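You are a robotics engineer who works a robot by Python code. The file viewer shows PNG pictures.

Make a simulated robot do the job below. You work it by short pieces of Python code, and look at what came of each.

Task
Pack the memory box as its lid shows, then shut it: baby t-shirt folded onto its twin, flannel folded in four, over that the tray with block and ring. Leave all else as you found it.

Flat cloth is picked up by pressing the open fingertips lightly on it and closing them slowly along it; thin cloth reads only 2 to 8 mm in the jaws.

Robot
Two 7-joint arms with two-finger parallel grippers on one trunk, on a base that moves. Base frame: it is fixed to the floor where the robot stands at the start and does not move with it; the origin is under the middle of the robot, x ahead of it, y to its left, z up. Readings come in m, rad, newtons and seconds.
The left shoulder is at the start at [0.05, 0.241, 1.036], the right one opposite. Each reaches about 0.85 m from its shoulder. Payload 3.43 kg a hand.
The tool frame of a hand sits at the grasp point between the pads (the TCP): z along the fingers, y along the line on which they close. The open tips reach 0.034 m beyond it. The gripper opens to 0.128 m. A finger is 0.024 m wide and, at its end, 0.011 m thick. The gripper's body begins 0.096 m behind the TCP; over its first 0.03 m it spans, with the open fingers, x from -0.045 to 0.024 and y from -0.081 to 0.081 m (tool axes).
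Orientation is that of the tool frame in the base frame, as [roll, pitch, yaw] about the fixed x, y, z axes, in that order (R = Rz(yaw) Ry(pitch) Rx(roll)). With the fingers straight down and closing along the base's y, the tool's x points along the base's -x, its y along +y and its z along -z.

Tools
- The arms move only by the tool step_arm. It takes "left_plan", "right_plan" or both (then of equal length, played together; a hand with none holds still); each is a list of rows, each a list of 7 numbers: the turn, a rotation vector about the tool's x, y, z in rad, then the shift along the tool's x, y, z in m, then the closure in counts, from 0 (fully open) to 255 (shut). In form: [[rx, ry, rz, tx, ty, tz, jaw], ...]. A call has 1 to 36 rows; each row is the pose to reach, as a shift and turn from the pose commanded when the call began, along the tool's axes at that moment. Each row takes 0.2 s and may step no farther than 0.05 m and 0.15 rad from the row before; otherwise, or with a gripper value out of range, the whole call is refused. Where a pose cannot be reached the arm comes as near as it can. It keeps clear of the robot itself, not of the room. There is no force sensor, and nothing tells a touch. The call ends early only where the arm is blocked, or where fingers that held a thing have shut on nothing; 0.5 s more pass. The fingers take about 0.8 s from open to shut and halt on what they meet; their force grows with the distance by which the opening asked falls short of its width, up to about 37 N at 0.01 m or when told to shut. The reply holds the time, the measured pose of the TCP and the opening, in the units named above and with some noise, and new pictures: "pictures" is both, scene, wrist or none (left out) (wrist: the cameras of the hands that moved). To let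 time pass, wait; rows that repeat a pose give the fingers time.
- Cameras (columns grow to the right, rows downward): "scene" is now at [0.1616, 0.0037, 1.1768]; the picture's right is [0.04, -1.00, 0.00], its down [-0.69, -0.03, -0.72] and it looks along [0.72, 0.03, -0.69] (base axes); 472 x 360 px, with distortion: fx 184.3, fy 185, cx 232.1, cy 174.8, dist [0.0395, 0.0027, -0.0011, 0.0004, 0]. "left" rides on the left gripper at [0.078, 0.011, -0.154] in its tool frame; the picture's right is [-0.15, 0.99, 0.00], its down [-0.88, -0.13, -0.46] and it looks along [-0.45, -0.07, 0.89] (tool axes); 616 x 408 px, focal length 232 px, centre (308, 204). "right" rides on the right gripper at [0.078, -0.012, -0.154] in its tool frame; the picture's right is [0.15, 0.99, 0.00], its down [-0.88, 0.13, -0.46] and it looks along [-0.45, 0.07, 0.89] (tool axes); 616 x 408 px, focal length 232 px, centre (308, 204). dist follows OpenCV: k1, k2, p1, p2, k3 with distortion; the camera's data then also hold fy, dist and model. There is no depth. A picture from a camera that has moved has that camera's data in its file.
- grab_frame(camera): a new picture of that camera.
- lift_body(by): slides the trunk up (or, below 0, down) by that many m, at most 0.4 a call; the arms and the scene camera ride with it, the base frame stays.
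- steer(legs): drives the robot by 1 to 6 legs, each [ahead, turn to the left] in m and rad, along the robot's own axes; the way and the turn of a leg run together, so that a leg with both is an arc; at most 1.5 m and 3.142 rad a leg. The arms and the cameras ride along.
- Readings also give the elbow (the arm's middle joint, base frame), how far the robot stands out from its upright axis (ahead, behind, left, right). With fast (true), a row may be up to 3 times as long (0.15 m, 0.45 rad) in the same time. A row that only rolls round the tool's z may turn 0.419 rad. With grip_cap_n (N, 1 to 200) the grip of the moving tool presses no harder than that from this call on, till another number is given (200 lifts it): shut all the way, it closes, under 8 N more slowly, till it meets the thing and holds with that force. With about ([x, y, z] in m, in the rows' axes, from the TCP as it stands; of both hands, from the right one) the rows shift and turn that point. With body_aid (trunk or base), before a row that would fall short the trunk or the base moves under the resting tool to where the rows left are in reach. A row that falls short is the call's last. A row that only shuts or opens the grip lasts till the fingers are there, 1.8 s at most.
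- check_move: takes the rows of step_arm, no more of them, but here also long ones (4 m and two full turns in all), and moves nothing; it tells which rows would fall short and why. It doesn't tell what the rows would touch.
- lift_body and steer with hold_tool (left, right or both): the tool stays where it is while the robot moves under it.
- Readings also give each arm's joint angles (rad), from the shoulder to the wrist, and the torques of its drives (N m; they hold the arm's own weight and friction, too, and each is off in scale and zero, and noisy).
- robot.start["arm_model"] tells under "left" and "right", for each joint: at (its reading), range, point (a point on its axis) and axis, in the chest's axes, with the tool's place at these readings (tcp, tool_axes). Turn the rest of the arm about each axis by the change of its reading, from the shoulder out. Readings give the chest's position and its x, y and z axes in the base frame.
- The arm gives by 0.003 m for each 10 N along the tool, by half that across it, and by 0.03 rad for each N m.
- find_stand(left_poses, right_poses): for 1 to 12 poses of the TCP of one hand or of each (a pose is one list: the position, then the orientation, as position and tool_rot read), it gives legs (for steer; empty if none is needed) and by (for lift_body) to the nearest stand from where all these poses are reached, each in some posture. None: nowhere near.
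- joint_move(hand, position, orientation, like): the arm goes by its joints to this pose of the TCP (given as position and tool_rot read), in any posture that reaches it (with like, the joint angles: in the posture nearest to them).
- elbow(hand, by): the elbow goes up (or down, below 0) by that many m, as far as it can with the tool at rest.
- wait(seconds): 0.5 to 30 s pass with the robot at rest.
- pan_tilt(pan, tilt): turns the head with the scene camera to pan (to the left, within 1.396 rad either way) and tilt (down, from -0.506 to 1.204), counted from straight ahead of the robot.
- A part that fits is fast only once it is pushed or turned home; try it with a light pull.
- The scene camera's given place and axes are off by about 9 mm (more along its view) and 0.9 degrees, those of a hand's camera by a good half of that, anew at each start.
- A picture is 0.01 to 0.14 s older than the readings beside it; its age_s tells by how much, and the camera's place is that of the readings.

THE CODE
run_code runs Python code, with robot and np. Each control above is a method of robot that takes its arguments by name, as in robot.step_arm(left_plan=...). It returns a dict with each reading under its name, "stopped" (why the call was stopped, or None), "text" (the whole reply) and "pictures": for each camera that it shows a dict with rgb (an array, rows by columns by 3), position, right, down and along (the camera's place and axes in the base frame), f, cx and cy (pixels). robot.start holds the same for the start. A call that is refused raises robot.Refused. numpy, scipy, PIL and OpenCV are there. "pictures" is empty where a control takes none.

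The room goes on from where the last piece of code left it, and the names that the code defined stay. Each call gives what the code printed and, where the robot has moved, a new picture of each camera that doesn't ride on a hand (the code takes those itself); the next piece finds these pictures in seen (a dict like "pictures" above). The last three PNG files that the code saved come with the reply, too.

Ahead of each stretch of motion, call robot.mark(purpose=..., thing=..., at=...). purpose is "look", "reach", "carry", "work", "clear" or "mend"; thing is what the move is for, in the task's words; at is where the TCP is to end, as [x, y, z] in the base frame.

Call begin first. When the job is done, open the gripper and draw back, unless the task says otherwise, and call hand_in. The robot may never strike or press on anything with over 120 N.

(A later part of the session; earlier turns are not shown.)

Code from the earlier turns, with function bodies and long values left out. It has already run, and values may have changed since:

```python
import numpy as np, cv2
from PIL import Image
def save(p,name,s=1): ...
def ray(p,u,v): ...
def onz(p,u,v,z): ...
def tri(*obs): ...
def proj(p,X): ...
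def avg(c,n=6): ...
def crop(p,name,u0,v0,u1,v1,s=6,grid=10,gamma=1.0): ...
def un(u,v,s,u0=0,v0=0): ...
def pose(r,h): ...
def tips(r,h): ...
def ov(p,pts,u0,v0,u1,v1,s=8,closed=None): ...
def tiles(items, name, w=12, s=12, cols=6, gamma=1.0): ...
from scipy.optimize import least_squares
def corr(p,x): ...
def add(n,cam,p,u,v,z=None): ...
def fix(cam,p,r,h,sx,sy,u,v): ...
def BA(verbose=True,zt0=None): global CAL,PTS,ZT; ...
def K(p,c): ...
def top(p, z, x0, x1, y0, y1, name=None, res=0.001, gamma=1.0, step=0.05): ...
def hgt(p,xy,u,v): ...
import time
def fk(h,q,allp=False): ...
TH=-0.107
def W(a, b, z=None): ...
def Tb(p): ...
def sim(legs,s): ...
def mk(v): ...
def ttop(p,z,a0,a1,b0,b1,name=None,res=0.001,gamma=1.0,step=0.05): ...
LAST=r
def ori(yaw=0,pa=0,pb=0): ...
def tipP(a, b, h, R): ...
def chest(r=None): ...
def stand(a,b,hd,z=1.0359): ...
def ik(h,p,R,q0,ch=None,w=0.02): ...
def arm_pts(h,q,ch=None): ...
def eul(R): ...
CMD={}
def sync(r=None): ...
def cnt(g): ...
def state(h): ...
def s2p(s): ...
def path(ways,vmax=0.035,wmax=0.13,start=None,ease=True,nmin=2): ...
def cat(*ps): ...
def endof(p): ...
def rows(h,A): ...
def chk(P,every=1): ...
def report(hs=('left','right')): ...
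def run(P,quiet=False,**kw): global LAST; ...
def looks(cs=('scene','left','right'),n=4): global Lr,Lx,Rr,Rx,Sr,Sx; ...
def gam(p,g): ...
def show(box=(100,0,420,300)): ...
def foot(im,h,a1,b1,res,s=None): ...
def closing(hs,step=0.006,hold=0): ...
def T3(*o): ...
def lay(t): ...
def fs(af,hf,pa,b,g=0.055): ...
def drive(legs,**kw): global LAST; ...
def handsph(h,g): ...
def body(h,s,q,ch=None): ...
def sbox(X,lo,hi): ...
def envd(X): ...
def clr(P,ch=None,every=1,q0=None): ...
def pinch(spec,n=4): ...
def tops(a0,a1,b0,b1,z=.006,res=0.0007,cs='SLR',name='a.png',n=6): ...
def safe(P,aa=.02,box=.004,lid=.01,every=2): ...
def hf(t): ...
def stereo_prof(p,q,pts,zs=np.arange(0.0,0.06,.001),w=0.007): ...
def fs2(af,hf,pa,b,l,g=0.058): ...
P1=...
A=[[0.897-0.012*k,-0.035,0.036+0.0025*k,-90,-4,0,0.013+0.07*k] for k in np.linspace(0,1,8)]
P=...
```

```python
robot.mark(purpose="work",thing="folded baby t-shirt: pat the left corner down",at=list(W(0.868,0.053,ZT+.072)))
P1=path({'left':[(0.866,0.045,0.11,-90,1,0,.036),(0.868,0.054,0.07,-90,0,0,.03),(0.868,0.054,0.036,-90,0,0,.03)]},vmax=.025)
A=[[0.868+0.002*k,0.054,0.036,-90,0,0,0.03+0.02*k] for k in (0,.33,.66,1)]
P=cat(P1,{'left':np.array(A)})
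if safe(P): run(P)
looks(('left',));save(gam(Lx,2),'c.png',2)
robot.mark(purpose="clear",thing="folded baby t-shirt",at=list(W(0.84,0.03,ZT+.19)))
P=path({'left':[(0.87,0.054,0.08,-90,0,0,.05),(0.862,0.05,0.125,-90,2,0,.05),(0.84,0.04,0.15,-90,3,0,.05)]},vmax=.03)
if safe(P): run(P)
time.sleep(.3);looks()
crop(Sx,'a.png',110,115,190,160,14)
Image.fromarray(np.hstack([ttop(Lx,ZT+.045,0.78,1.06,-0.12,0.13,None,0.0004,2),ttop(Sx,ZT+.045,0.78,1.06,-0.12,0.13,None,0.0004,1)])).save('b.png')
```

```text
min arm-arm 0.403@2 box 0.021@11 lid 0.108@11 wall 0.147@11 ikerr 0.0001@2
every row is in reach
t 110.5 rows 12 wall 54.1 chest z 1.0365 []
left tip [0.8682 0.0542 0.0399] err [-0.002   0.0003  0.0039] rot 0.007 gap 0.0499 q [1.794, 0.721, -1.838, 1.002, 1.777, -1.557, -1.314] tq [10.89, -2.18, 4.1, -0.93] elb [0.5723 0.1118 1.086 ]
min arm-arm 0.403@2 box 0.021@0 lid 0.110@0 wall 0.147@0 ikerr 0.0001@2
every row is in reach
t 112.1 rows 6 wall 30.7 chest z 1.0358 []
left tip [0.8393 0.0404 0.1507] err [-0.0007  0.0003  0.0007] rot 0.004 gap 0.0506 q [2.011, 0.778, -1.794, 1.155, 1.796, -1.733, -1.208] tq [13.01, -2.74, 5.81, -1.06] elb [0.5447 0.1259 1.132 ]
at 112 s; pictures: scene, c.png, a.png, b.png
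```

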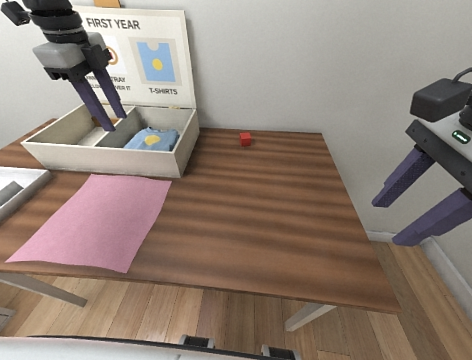

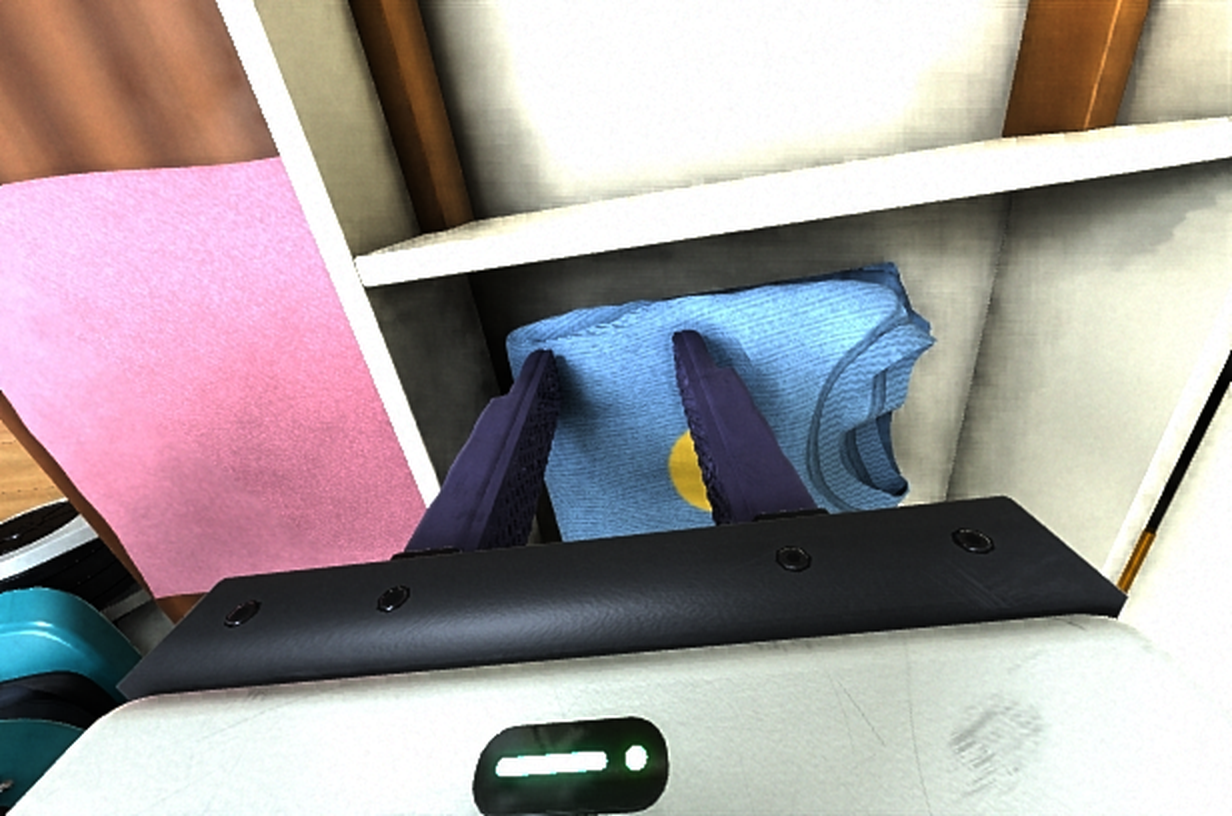

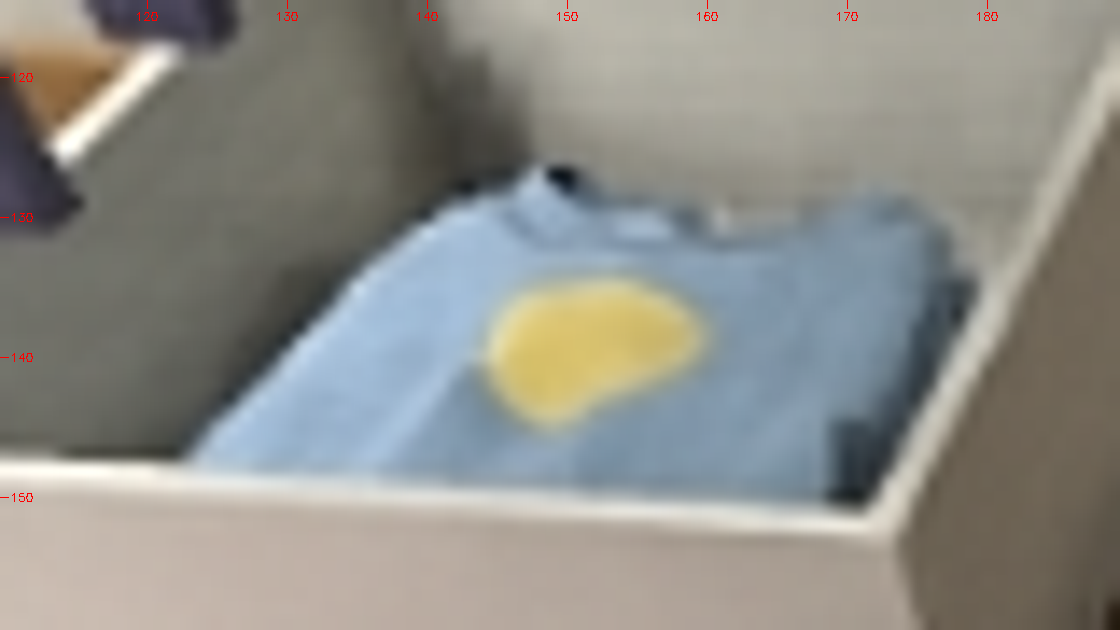

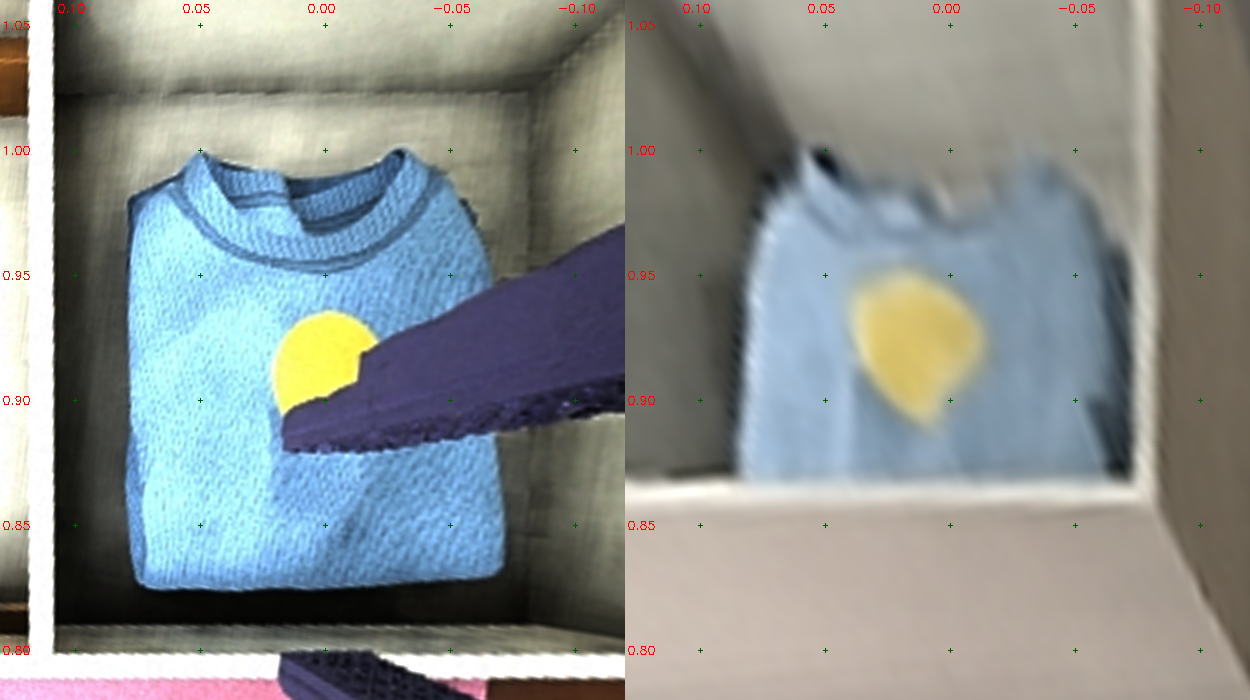

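```python
robot.mark(purpose="reach",thing="flannel",at=list(W(0.765,0.035,ZT+.036)))
P=path({'left':[(0.80,-0.10,0.15,-50,1,0,.04),(0.78,-0.25,0.13,0,0,0,.028)],'right':[(0.605,-0.49,0.125,-45,0,0,.04),(0.595,-0.42,0.12,0,0,0,.028)]},vmax=.04,wmax=.14)
if safe(P):
    run(P)
    s0=LAST['robot x, y, heading'];g=np.r_[W(0.25,0.07)[:2],TH]
    def mk(v): return [[-0.03,v[0]],[v[1],0.0],[0.05,v[2]]]
    v=least_squares(lambda v:sim(mk(v),s0)-g,[1.6,.38,-1.6]).x
    legs=[[float(a),float(b)] for a,b in mk(v)];print(legs)
    drive(legs);report();print(LAST['text'][-300:])
    looks(n=8);save(Sx,'a.png',3);save(gam(Lx,2),'b.png',2);save(Rx,'c.png',2);S6,L6,R6=Sr,Lr,Rr
```

```text
min arm-arm 0.110@13 box 0.051@0 lid 0.165@0 wall 0.187@0 ikerr 0.0002@12
every row is in reach
t 115.4 rows 14 wall 2.9 chest z 1.0359 []
left tip [ 0.7795 -0.2499  0.1299] err [-0.0005  0.     -0.0001] rot 0.003 gap 0.0285 q [2.079, 0.284, -1.876, 1.358, 2.073, -1.539, 0.986] tq [13.58, 0.55, 4.93, -2.3] elb [ 0.5994 -0.009   1.178 ]
right tip [ 0.5947 -0.4192  0.1201] err [-0.0003  0.0008  0.0001] rot 0.002 gap 0.0297 q [2.047, 0.6, -1.578, 2.15, -1.1, 1.574, -1.588] tq [9.74, -0.62, 5.03, -3.53] elb [ 0.5711 -0.7191  1.158 ]
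[[-0.03, 1.6804381010441214], [0.3817850367056237, 0.0], [0.05, -1.6854381010441213]]
None base [0.2671 0.0779 1.0359] hd -0.06799999999999999 t 125.9
left tip [0.7676 0.1143 0.13  ] err [0. 0. 0.] rot 0.0 gap 0.0285 q [2.077, 0.288, -1.871, 1.361, 2.072, -1.541, 0.988] tq [13.72, 1.3, 5.6, -2.46] elb [0.6043 0.3666 1.177 ]
right tip [ 0.5717 -0.0429  0.1201] err [0. 0. 0.] rot 0.0 gap 0.0297 q [2.046, 0.6, -1.578, 2.149, -1.098, 1.576, -1.588] tq [10.01, -1.33, 4.94, -3.8] elb [ 0.5274 -0.3406  1.158 ]
, 1.158]
trunk travel left (down, up): [-0.207, 0.194]
robot x, y, heading: [0.2713, 0.0476, -0.175]
stands out: [0.54, 0.28, 0.38, 0.46]
chest position: [0.2739, 0.0489, 1.0359]
chest axes: [[0.9852, -0.1714, -0.0002], [0.1714, 0.9852, -0.0002], [0.0002, 0.0001, 1.0]]
head pan, tilt: [0.099, 0.761]
at 126 s; pictures: scene, a.png, b.png, c.png
```

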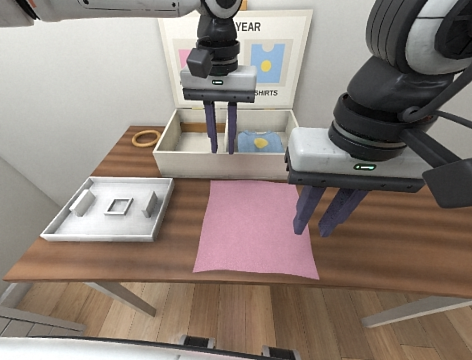

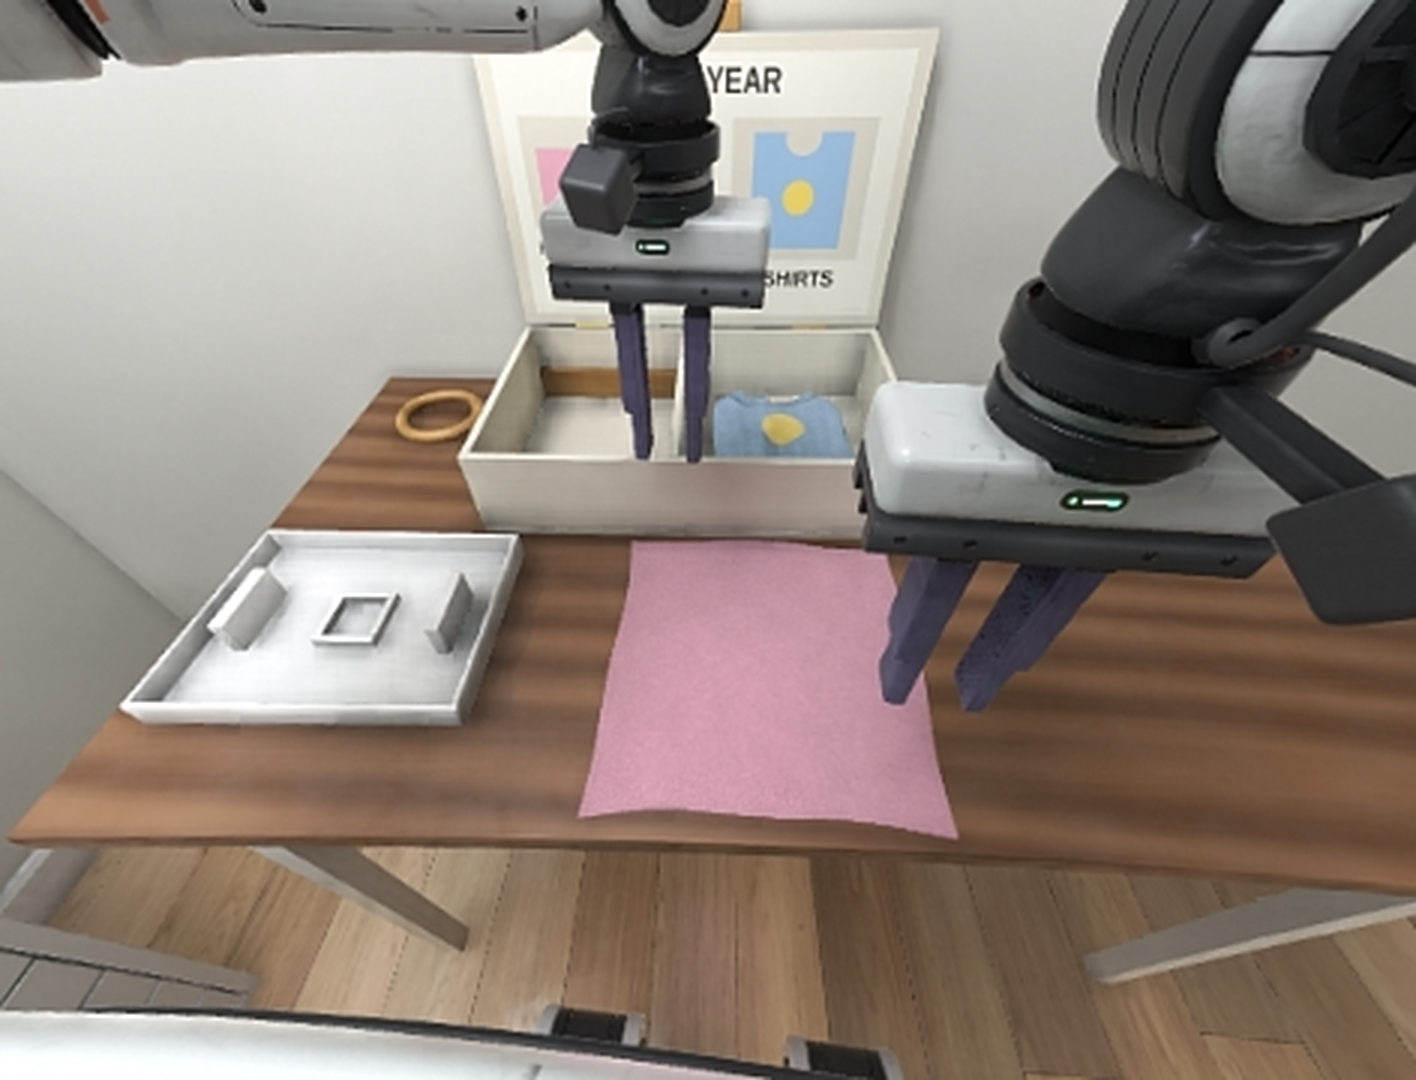

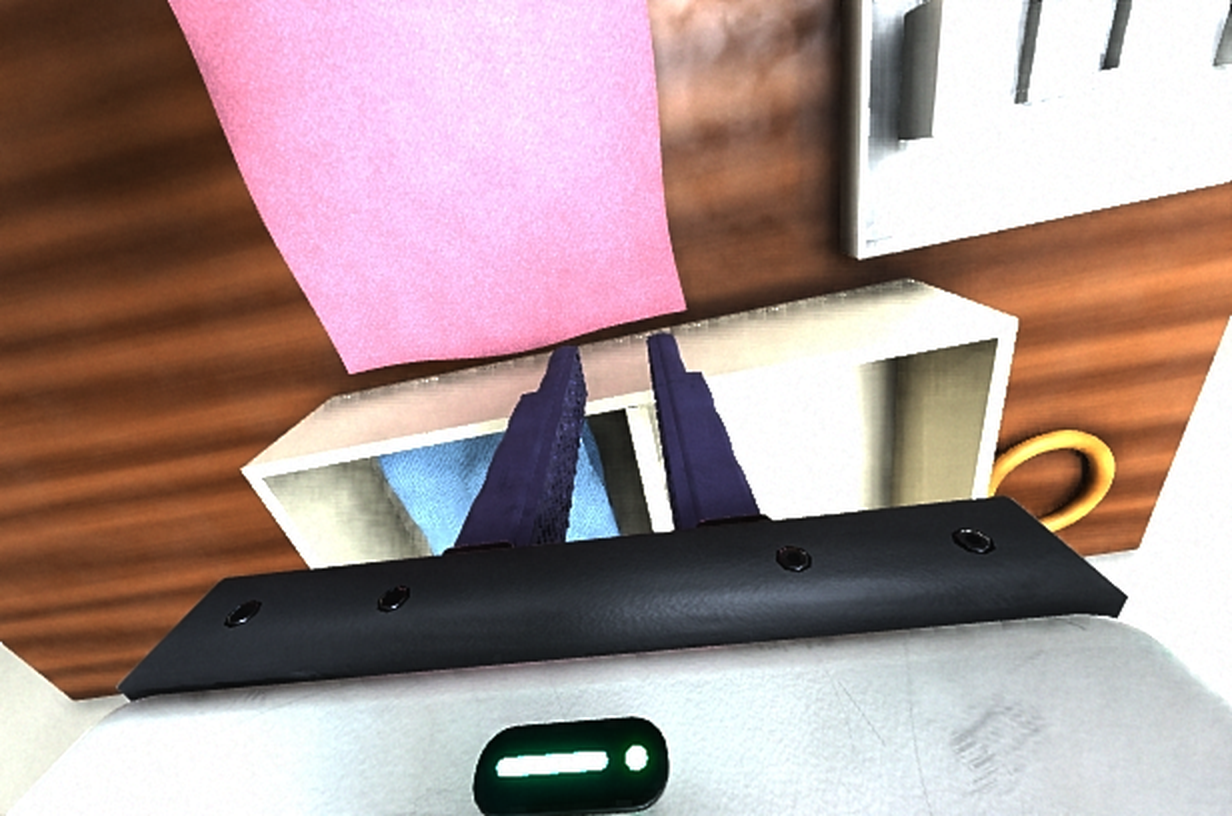

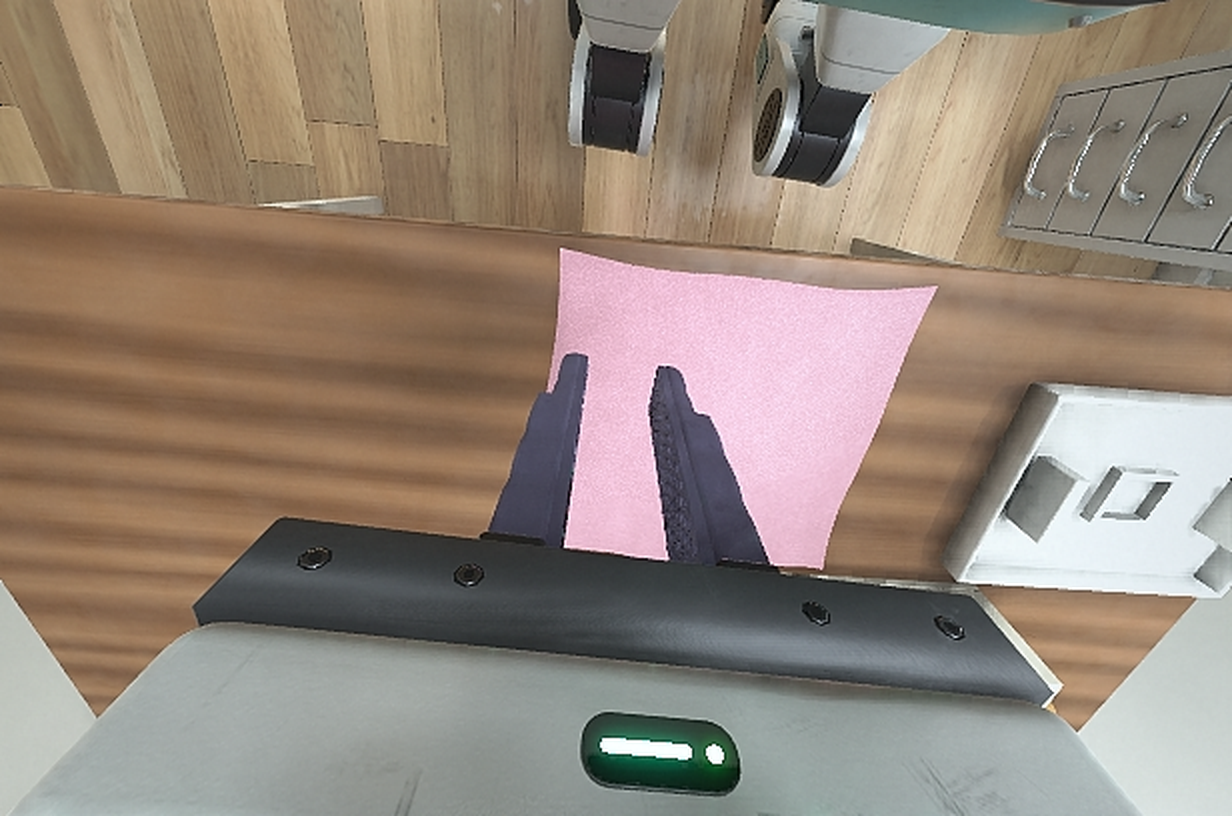

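```python
print('nr',T3((Sx,319,278.7),(Rx,279.7,123.5)),'nl',T3((Sx,192.3,272.3),(Rx,468.7,142.5)),'fl',T3((Sx,210.3,180),(Lx,342.7,154.3),(Rx,411,284.5)))
print([Tb(PTS[k]) for k in('fl_nr','fl_nl','fl_fl','fl_fr')],Tb(onz(Lx,174.5,186.8,ZT+.002)))
tops(0.5,0.82,-0.13,0.2,0.002,0.0007,n=2)
bn,bf=0.036,0.031
Pa=path({'left':[(0.765,0.05,0.06,0,0,0,.036),(0.762,bf,0.015,0,0,0,.036)],'right':[(0.562,0.02,0.06,0,0,0,.036),(0.562,bn,0.015,0,0,0,.036)]},vmax=.03)
Pl=path({h:[(a,b,0,0,0,0,0),(a,b-.01,0.07,0,0,0),(a,b-.045,0.125,0,0,-3),(a,b-.005,0.108,0,0,-8),(a,b+.06,0.06,0,0,-20),(a,b+.115,0.012,0,0,-32)] for h,a,b in(('left',.762,bf),('right',.562,bn))},start=endof(Pa),vmax=.03)
safe(cat(Pa,Pl))
```

```text
nr (array([ 0.5312, -0.0833,  0.005 ]), array([0.0005, 0.0005])) nl (array([0.5349, 0.1645, 0.0032]), array([0.0001, 0.0001])) fl (array([0.7869, 0.1578, 0.0037]), array([0.0007, 0.0003, 0.0004]))
[array([ 0.5315, -0.0845,  0.7803]), array([0.5355, 0.1647, 0.7804]), array([0.7886, 0.1598, 0.7805]), array([ 0.7841, -0.0919,  0.7801])] [ 0.7839 -0.0894  0.7804]
min arm-arm 0.046@21 box 0.012@21 lid 0.242@21 wall 0.277@0 ikerr 0.0378@21
right hand would fall short: row 20, 21, 22 (row 20: the arm would meet the robot's body; short by 0.027 m and 0.07 rad; no clear posture reaches the last pose from here; it does with the tool turned by [0.401, 0.279, -0.192] rad about the base axes; with body_aid the robot looks for a place from which the rows are in reach)
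at 126 s; pictures: scene, a.png
```

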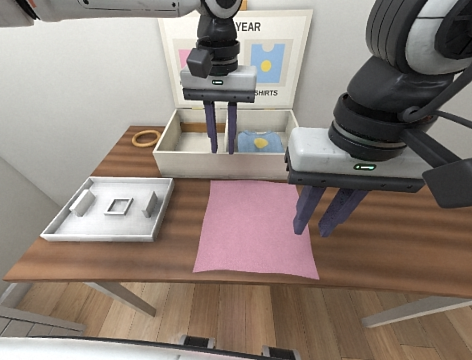

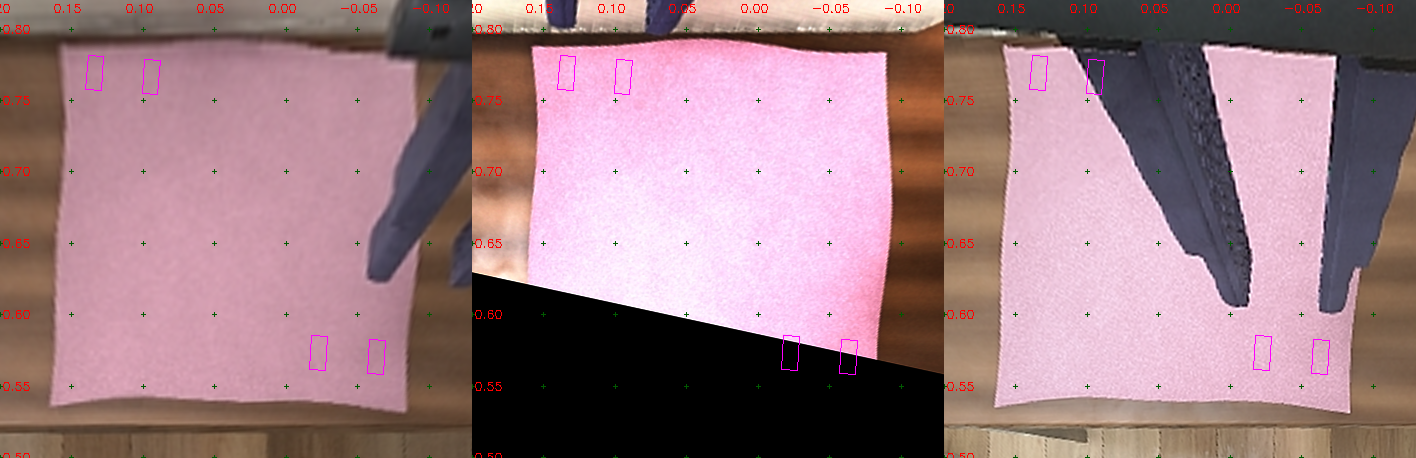

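```python
bn,bf=0.039,0.033
Pa=path({'left':[(0.764,0.05,0.06,0,0,0,.036),(0.762,bf,0.015,0,0,0,.036)],'right':[(0.565,0.02,0.06,0,0,0,.036),(0.565,bn,0.015,0,0,0,.036)]},vmax=.03)
def fl1(tr,start=None):
    return path({h:[(a,b-.01,0.05,0,0,-3,0),(a,b-.06,0.105,0,0,-9),(a,b-.105,0.122,0,0,-12),(a,b-.07,0.107,0,0,-13),(a,b-.015,0.078,0,0,-.7*t),(a,b+.025,0.04,0,0,-.9*t),(a,b+.045,0.012,0,0,-t)] for h,a,b,t in(('left',.762,bf,32),('right',.565,bn,tr))},start=start,vmax=.03)
for tr in(30,25,20):
    print(tr,safe(cat(Pa,fl1(tr,endof(Pa)))))
```

```text
min arm-arm 0.042@21 box 0.012@21 lid 0.242@21 wall 0.277@0 ikerr 0.0002@0
every row is in reach
30 True
min arm-arm 0.043@16 box 0.012@21 lid 0.242@21 wall 0.277@0 ikerr 0.0002@18
every row is in reach
25 True
min arm-arm 0.043@16 box 0.012@21 lid 0.242@21 wall 0.277@0 ikerr 0.0002@0
every row is in reach
20 True
at 126 s; pictures: scene
```

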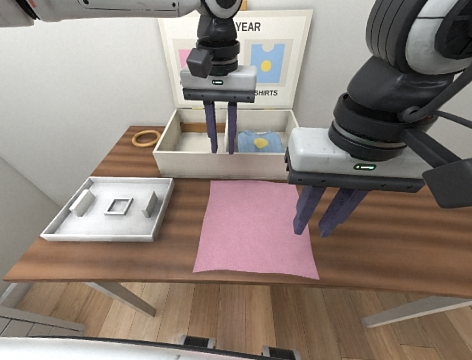

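```python
Pb=path({'left':[(0.762,bf,0.0,0,0,0,.036)],'right':[(0.565,bn,0.0,0,0,0,.036)]},vmax=.008,start=endof(Pa))
P=cat(Pa,Pb)
if safe(P): run(P)
show((120,100,400,340))
```

```text
min arm-arm 0.044@10 box 0.022@2 lid 0.244@10 wall 0.277@0 ikerr 0.0002@0
every row is in reach
t 128.3 rows 11 wall 4.6 chest z 1.0353 []
left tip [0.7623 0.0331 0.0032] err [0.0002 0.0001 0.0032] rot 0.004 gap 0.0354 q [1.862, 0.058, -1.958, 1.271, 1.969, -1.325, 1.173] tq [10.9, 1.1, 4.16, -1.42] elb [0.6311 0.2951 1.117 ]
right tip [0.5653 0.0392 0.0031] err [0.0001 0.0002 0.0031] rot 0.005 gap 0.0345 q [1.854, 0.284, -1.763, 2.114, -1.393, 1.34, -1.424] tq [8.47, -0.33, 3.49, -1.67] elb [ 0.5884 -0.2536  1.116 ]
at 128 s; pictures: scene, a.png, b.png, c.png
```

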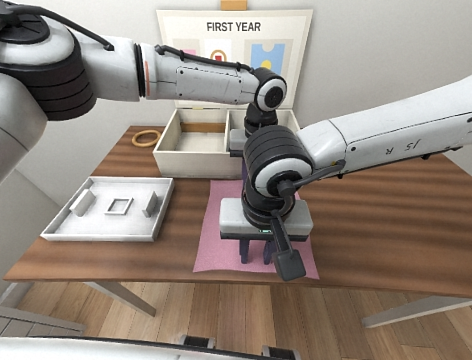

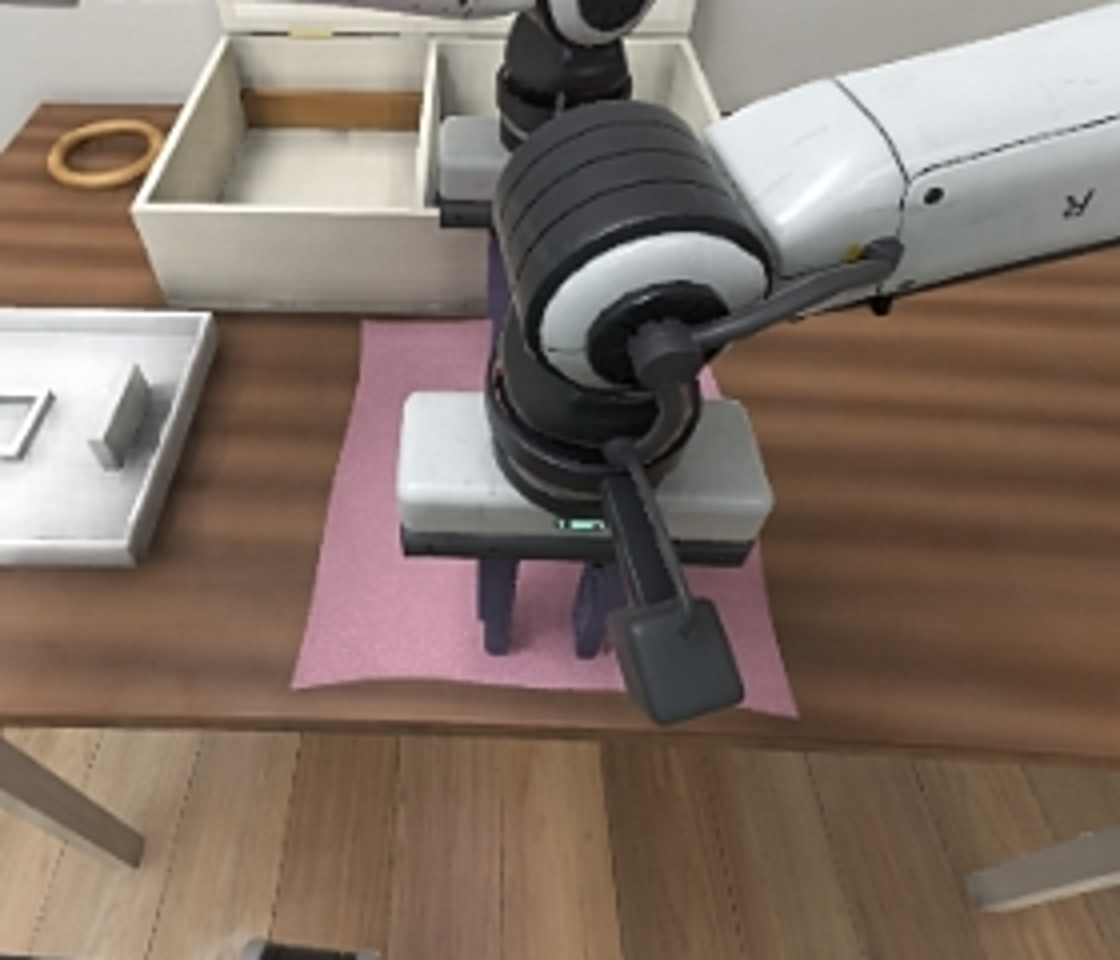

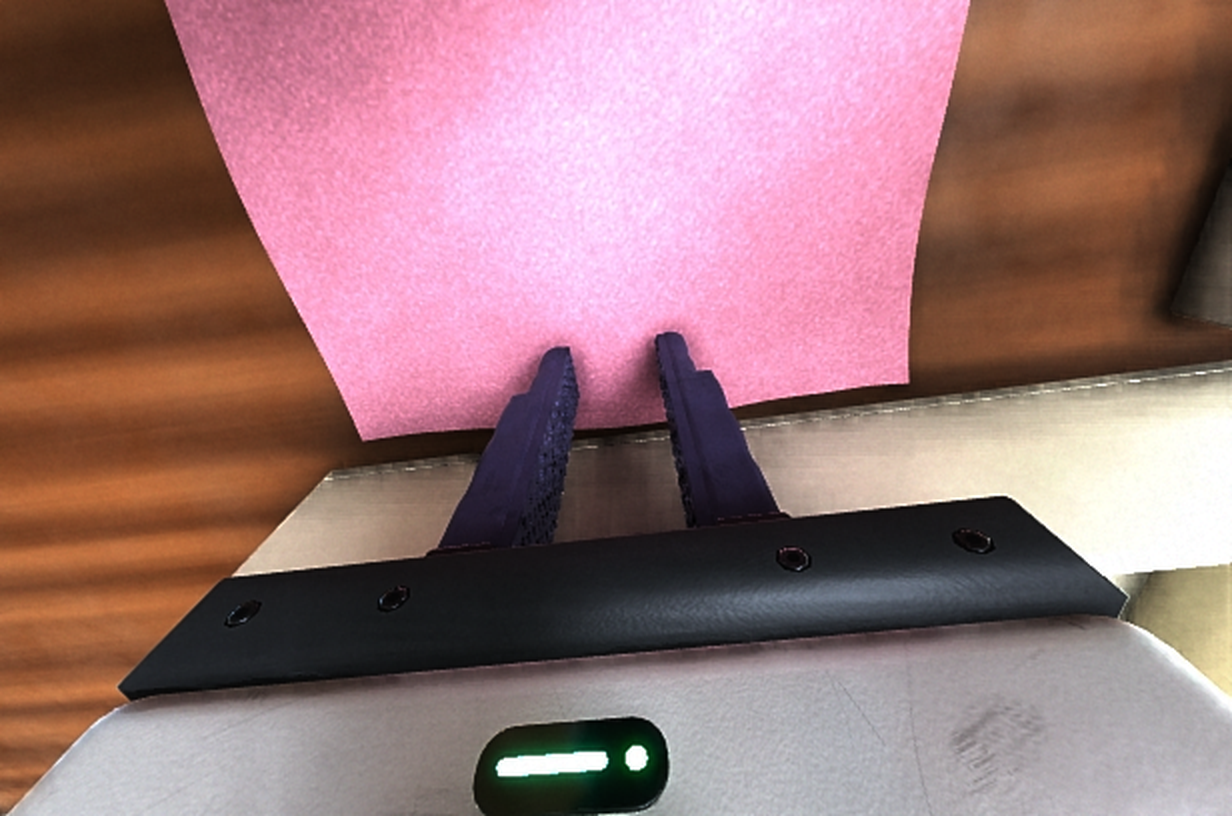

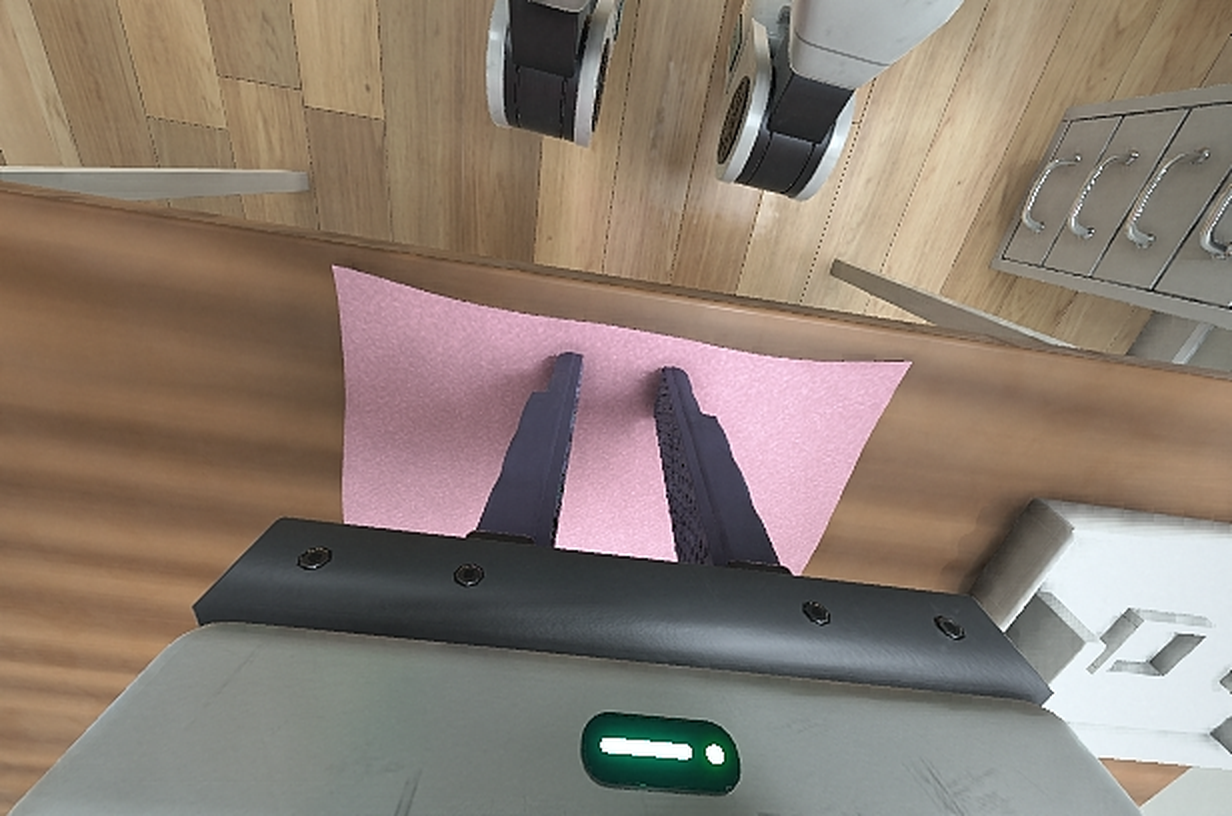

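```python
S7,L7,R7=Sr,Lr,Rr
robot.mark(purpose="work",thing="flannel: pinch its middle line",at=list(CMD['left'][0]))
P=pinch({'left':((0.762,bf,0.0005,0,0,0),.036,(.002,0)),'right':((0.565,bn,0.0005,0,0,0),.036,(-.002,0))})
run(P)
show((120,100,400,340))
```

```text
t 144.9 rows 5 wall 92.7 chest z 1.035 []
left tip [0.7627 0.0327 0.0032] err [-0.0013 -0.0003  0.0027] rot 0.005 gap 0.0023 q [1.862, 0.059, -1.957, 1.269, 1.969, -1.323, 1.173] tq [12.07, 1.36, 3.7, -2.06] elb [0.6321 0.2952 1.117 ]
right tip [0.5639 0.0395 0.0031] err [0.0007 0.0005 0.0026] rot 0.005 gap 0.0023 q [1.855, 0.283, -1.759, 2.119, -1.395, 1.342, -1.417] tq [8.97, -0.76, 3.54, -0.92] elb [ 0.5883 -0.2526  1.116 ]
at 145 s; pictures: scene, a.png, b.png, c.png
```

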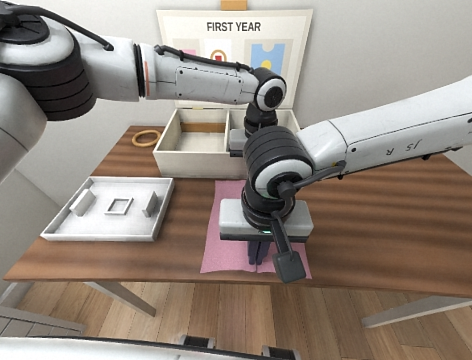

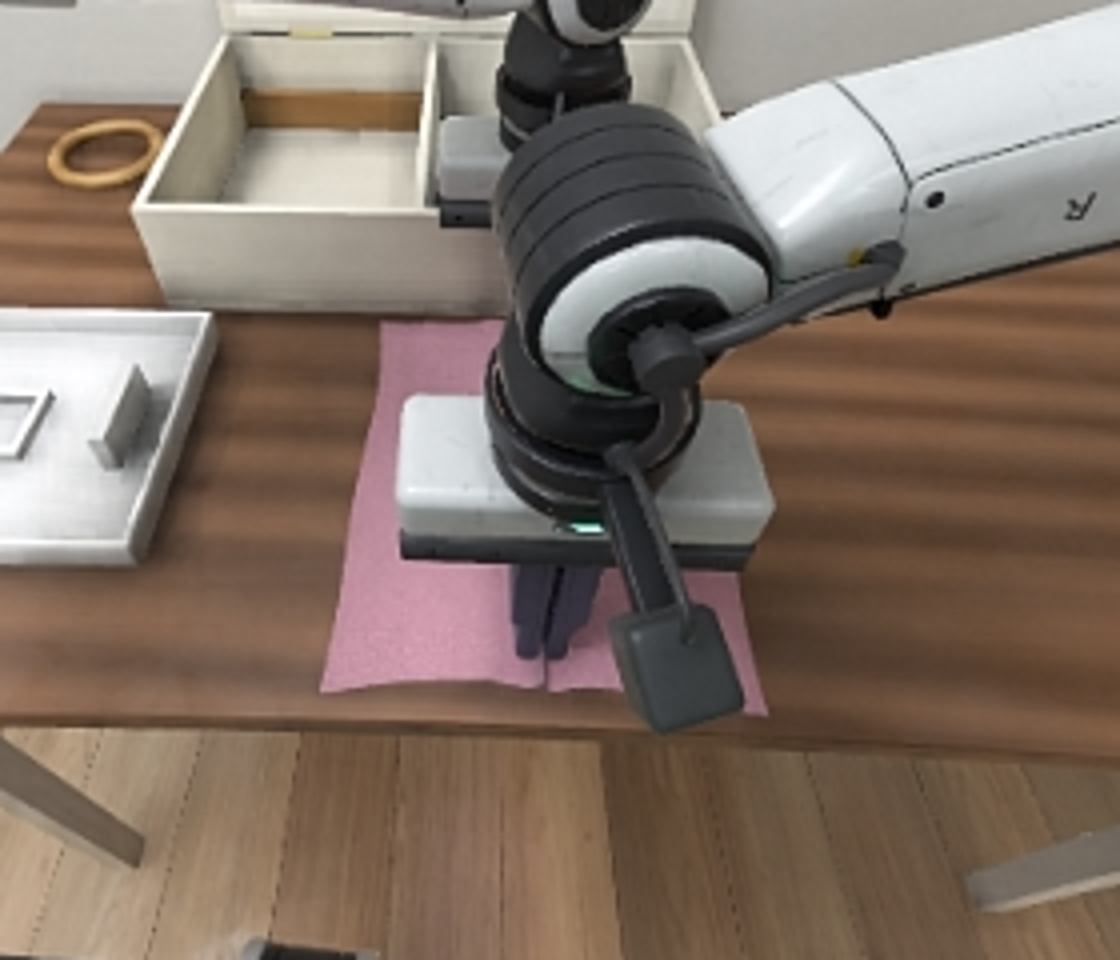

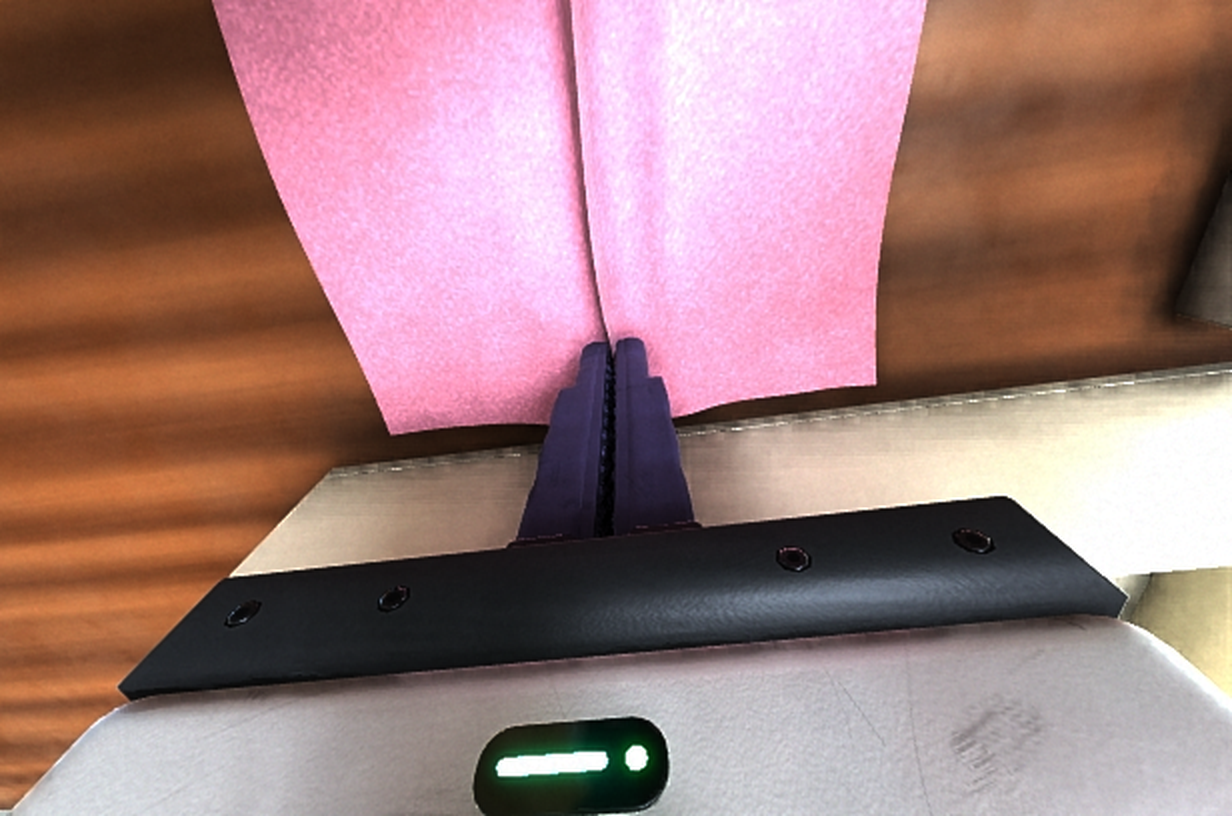

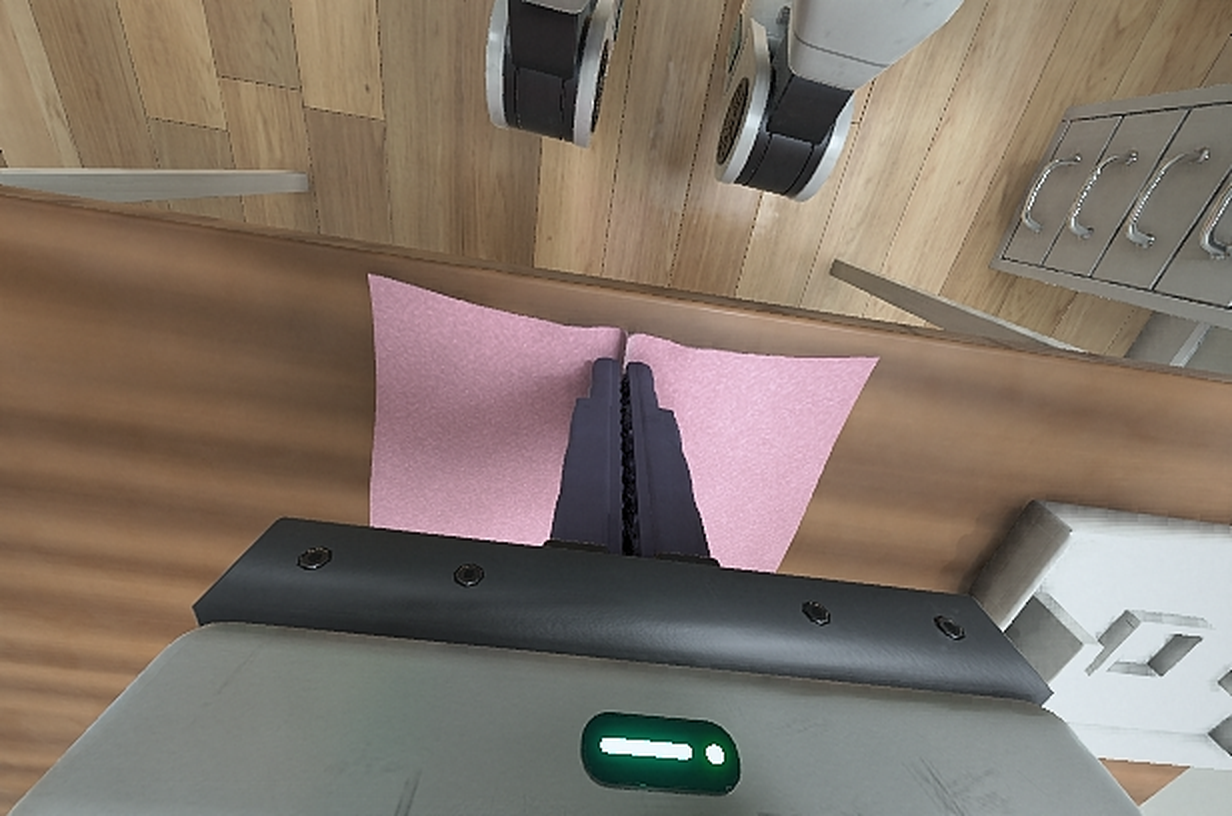

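```python
def looks(cs=('scene','left','right'),n=1):
    global Sx,Lx,Rx,Sr,Lr,Rr
    if 'scene' in cs: Sr=avg('scene',n);Sx=K(Sr,'S')
    if 'left' in cs: Lr=avg('left',1);Lx=K(Lr,'L')
    if 'right' in cs: Rr=avg('right',1);Rx=K(Rr,'R')
robot.mark(purpose="work",thing="flannel: first fold",at=list(W(0.762,0.08,ZT+.045)))
P=path({h:[(a,b-.01,0.05,0,0,-3),(a,b-.06,0.105,0,0,-9),(a,b-.105,0.124,0,0,-12)] for h,a,b in(('left',.763,bf),('right',.563,bn))},vmax=.025)
if safe(P): run(P)
show((140,80,420,320))
```

```text
min arm-arm 0.046@8 box 0.022@0 lid 0.244@0 wall 0.280@0 ikerr 0.0002@0
every row is in reach
t 147.3 rows 9 wall 17.6 chest z 1.0356 []
left tip [ 0.7622 -0.0716  0.1236] err [-0.0008  0.0004 -0.0004] rot 0.003 gap 0.0023 q [1.955, -0.101, -1.754, 0.979, 2.098, -1.419, 1.114] tq [14.37, 3.64, 4.72, -2.45] elb [0.6142 0.246  1.147 ]
right tip [ 0.5628 -0.0656  0.1241] err [-0.0003  0.0005  0.    ] rot 0.004 gap 0.0023 q [2.091, 0.485, -1.609, 2.128, -1.079, 1.717, -1.592] tq [10.63, -0.7, 4.42, -3.74] elb [ 0.5391 -0.3092  1.176 ]
at 147 s; pictures: scene, a.png, b.png, c.png
```

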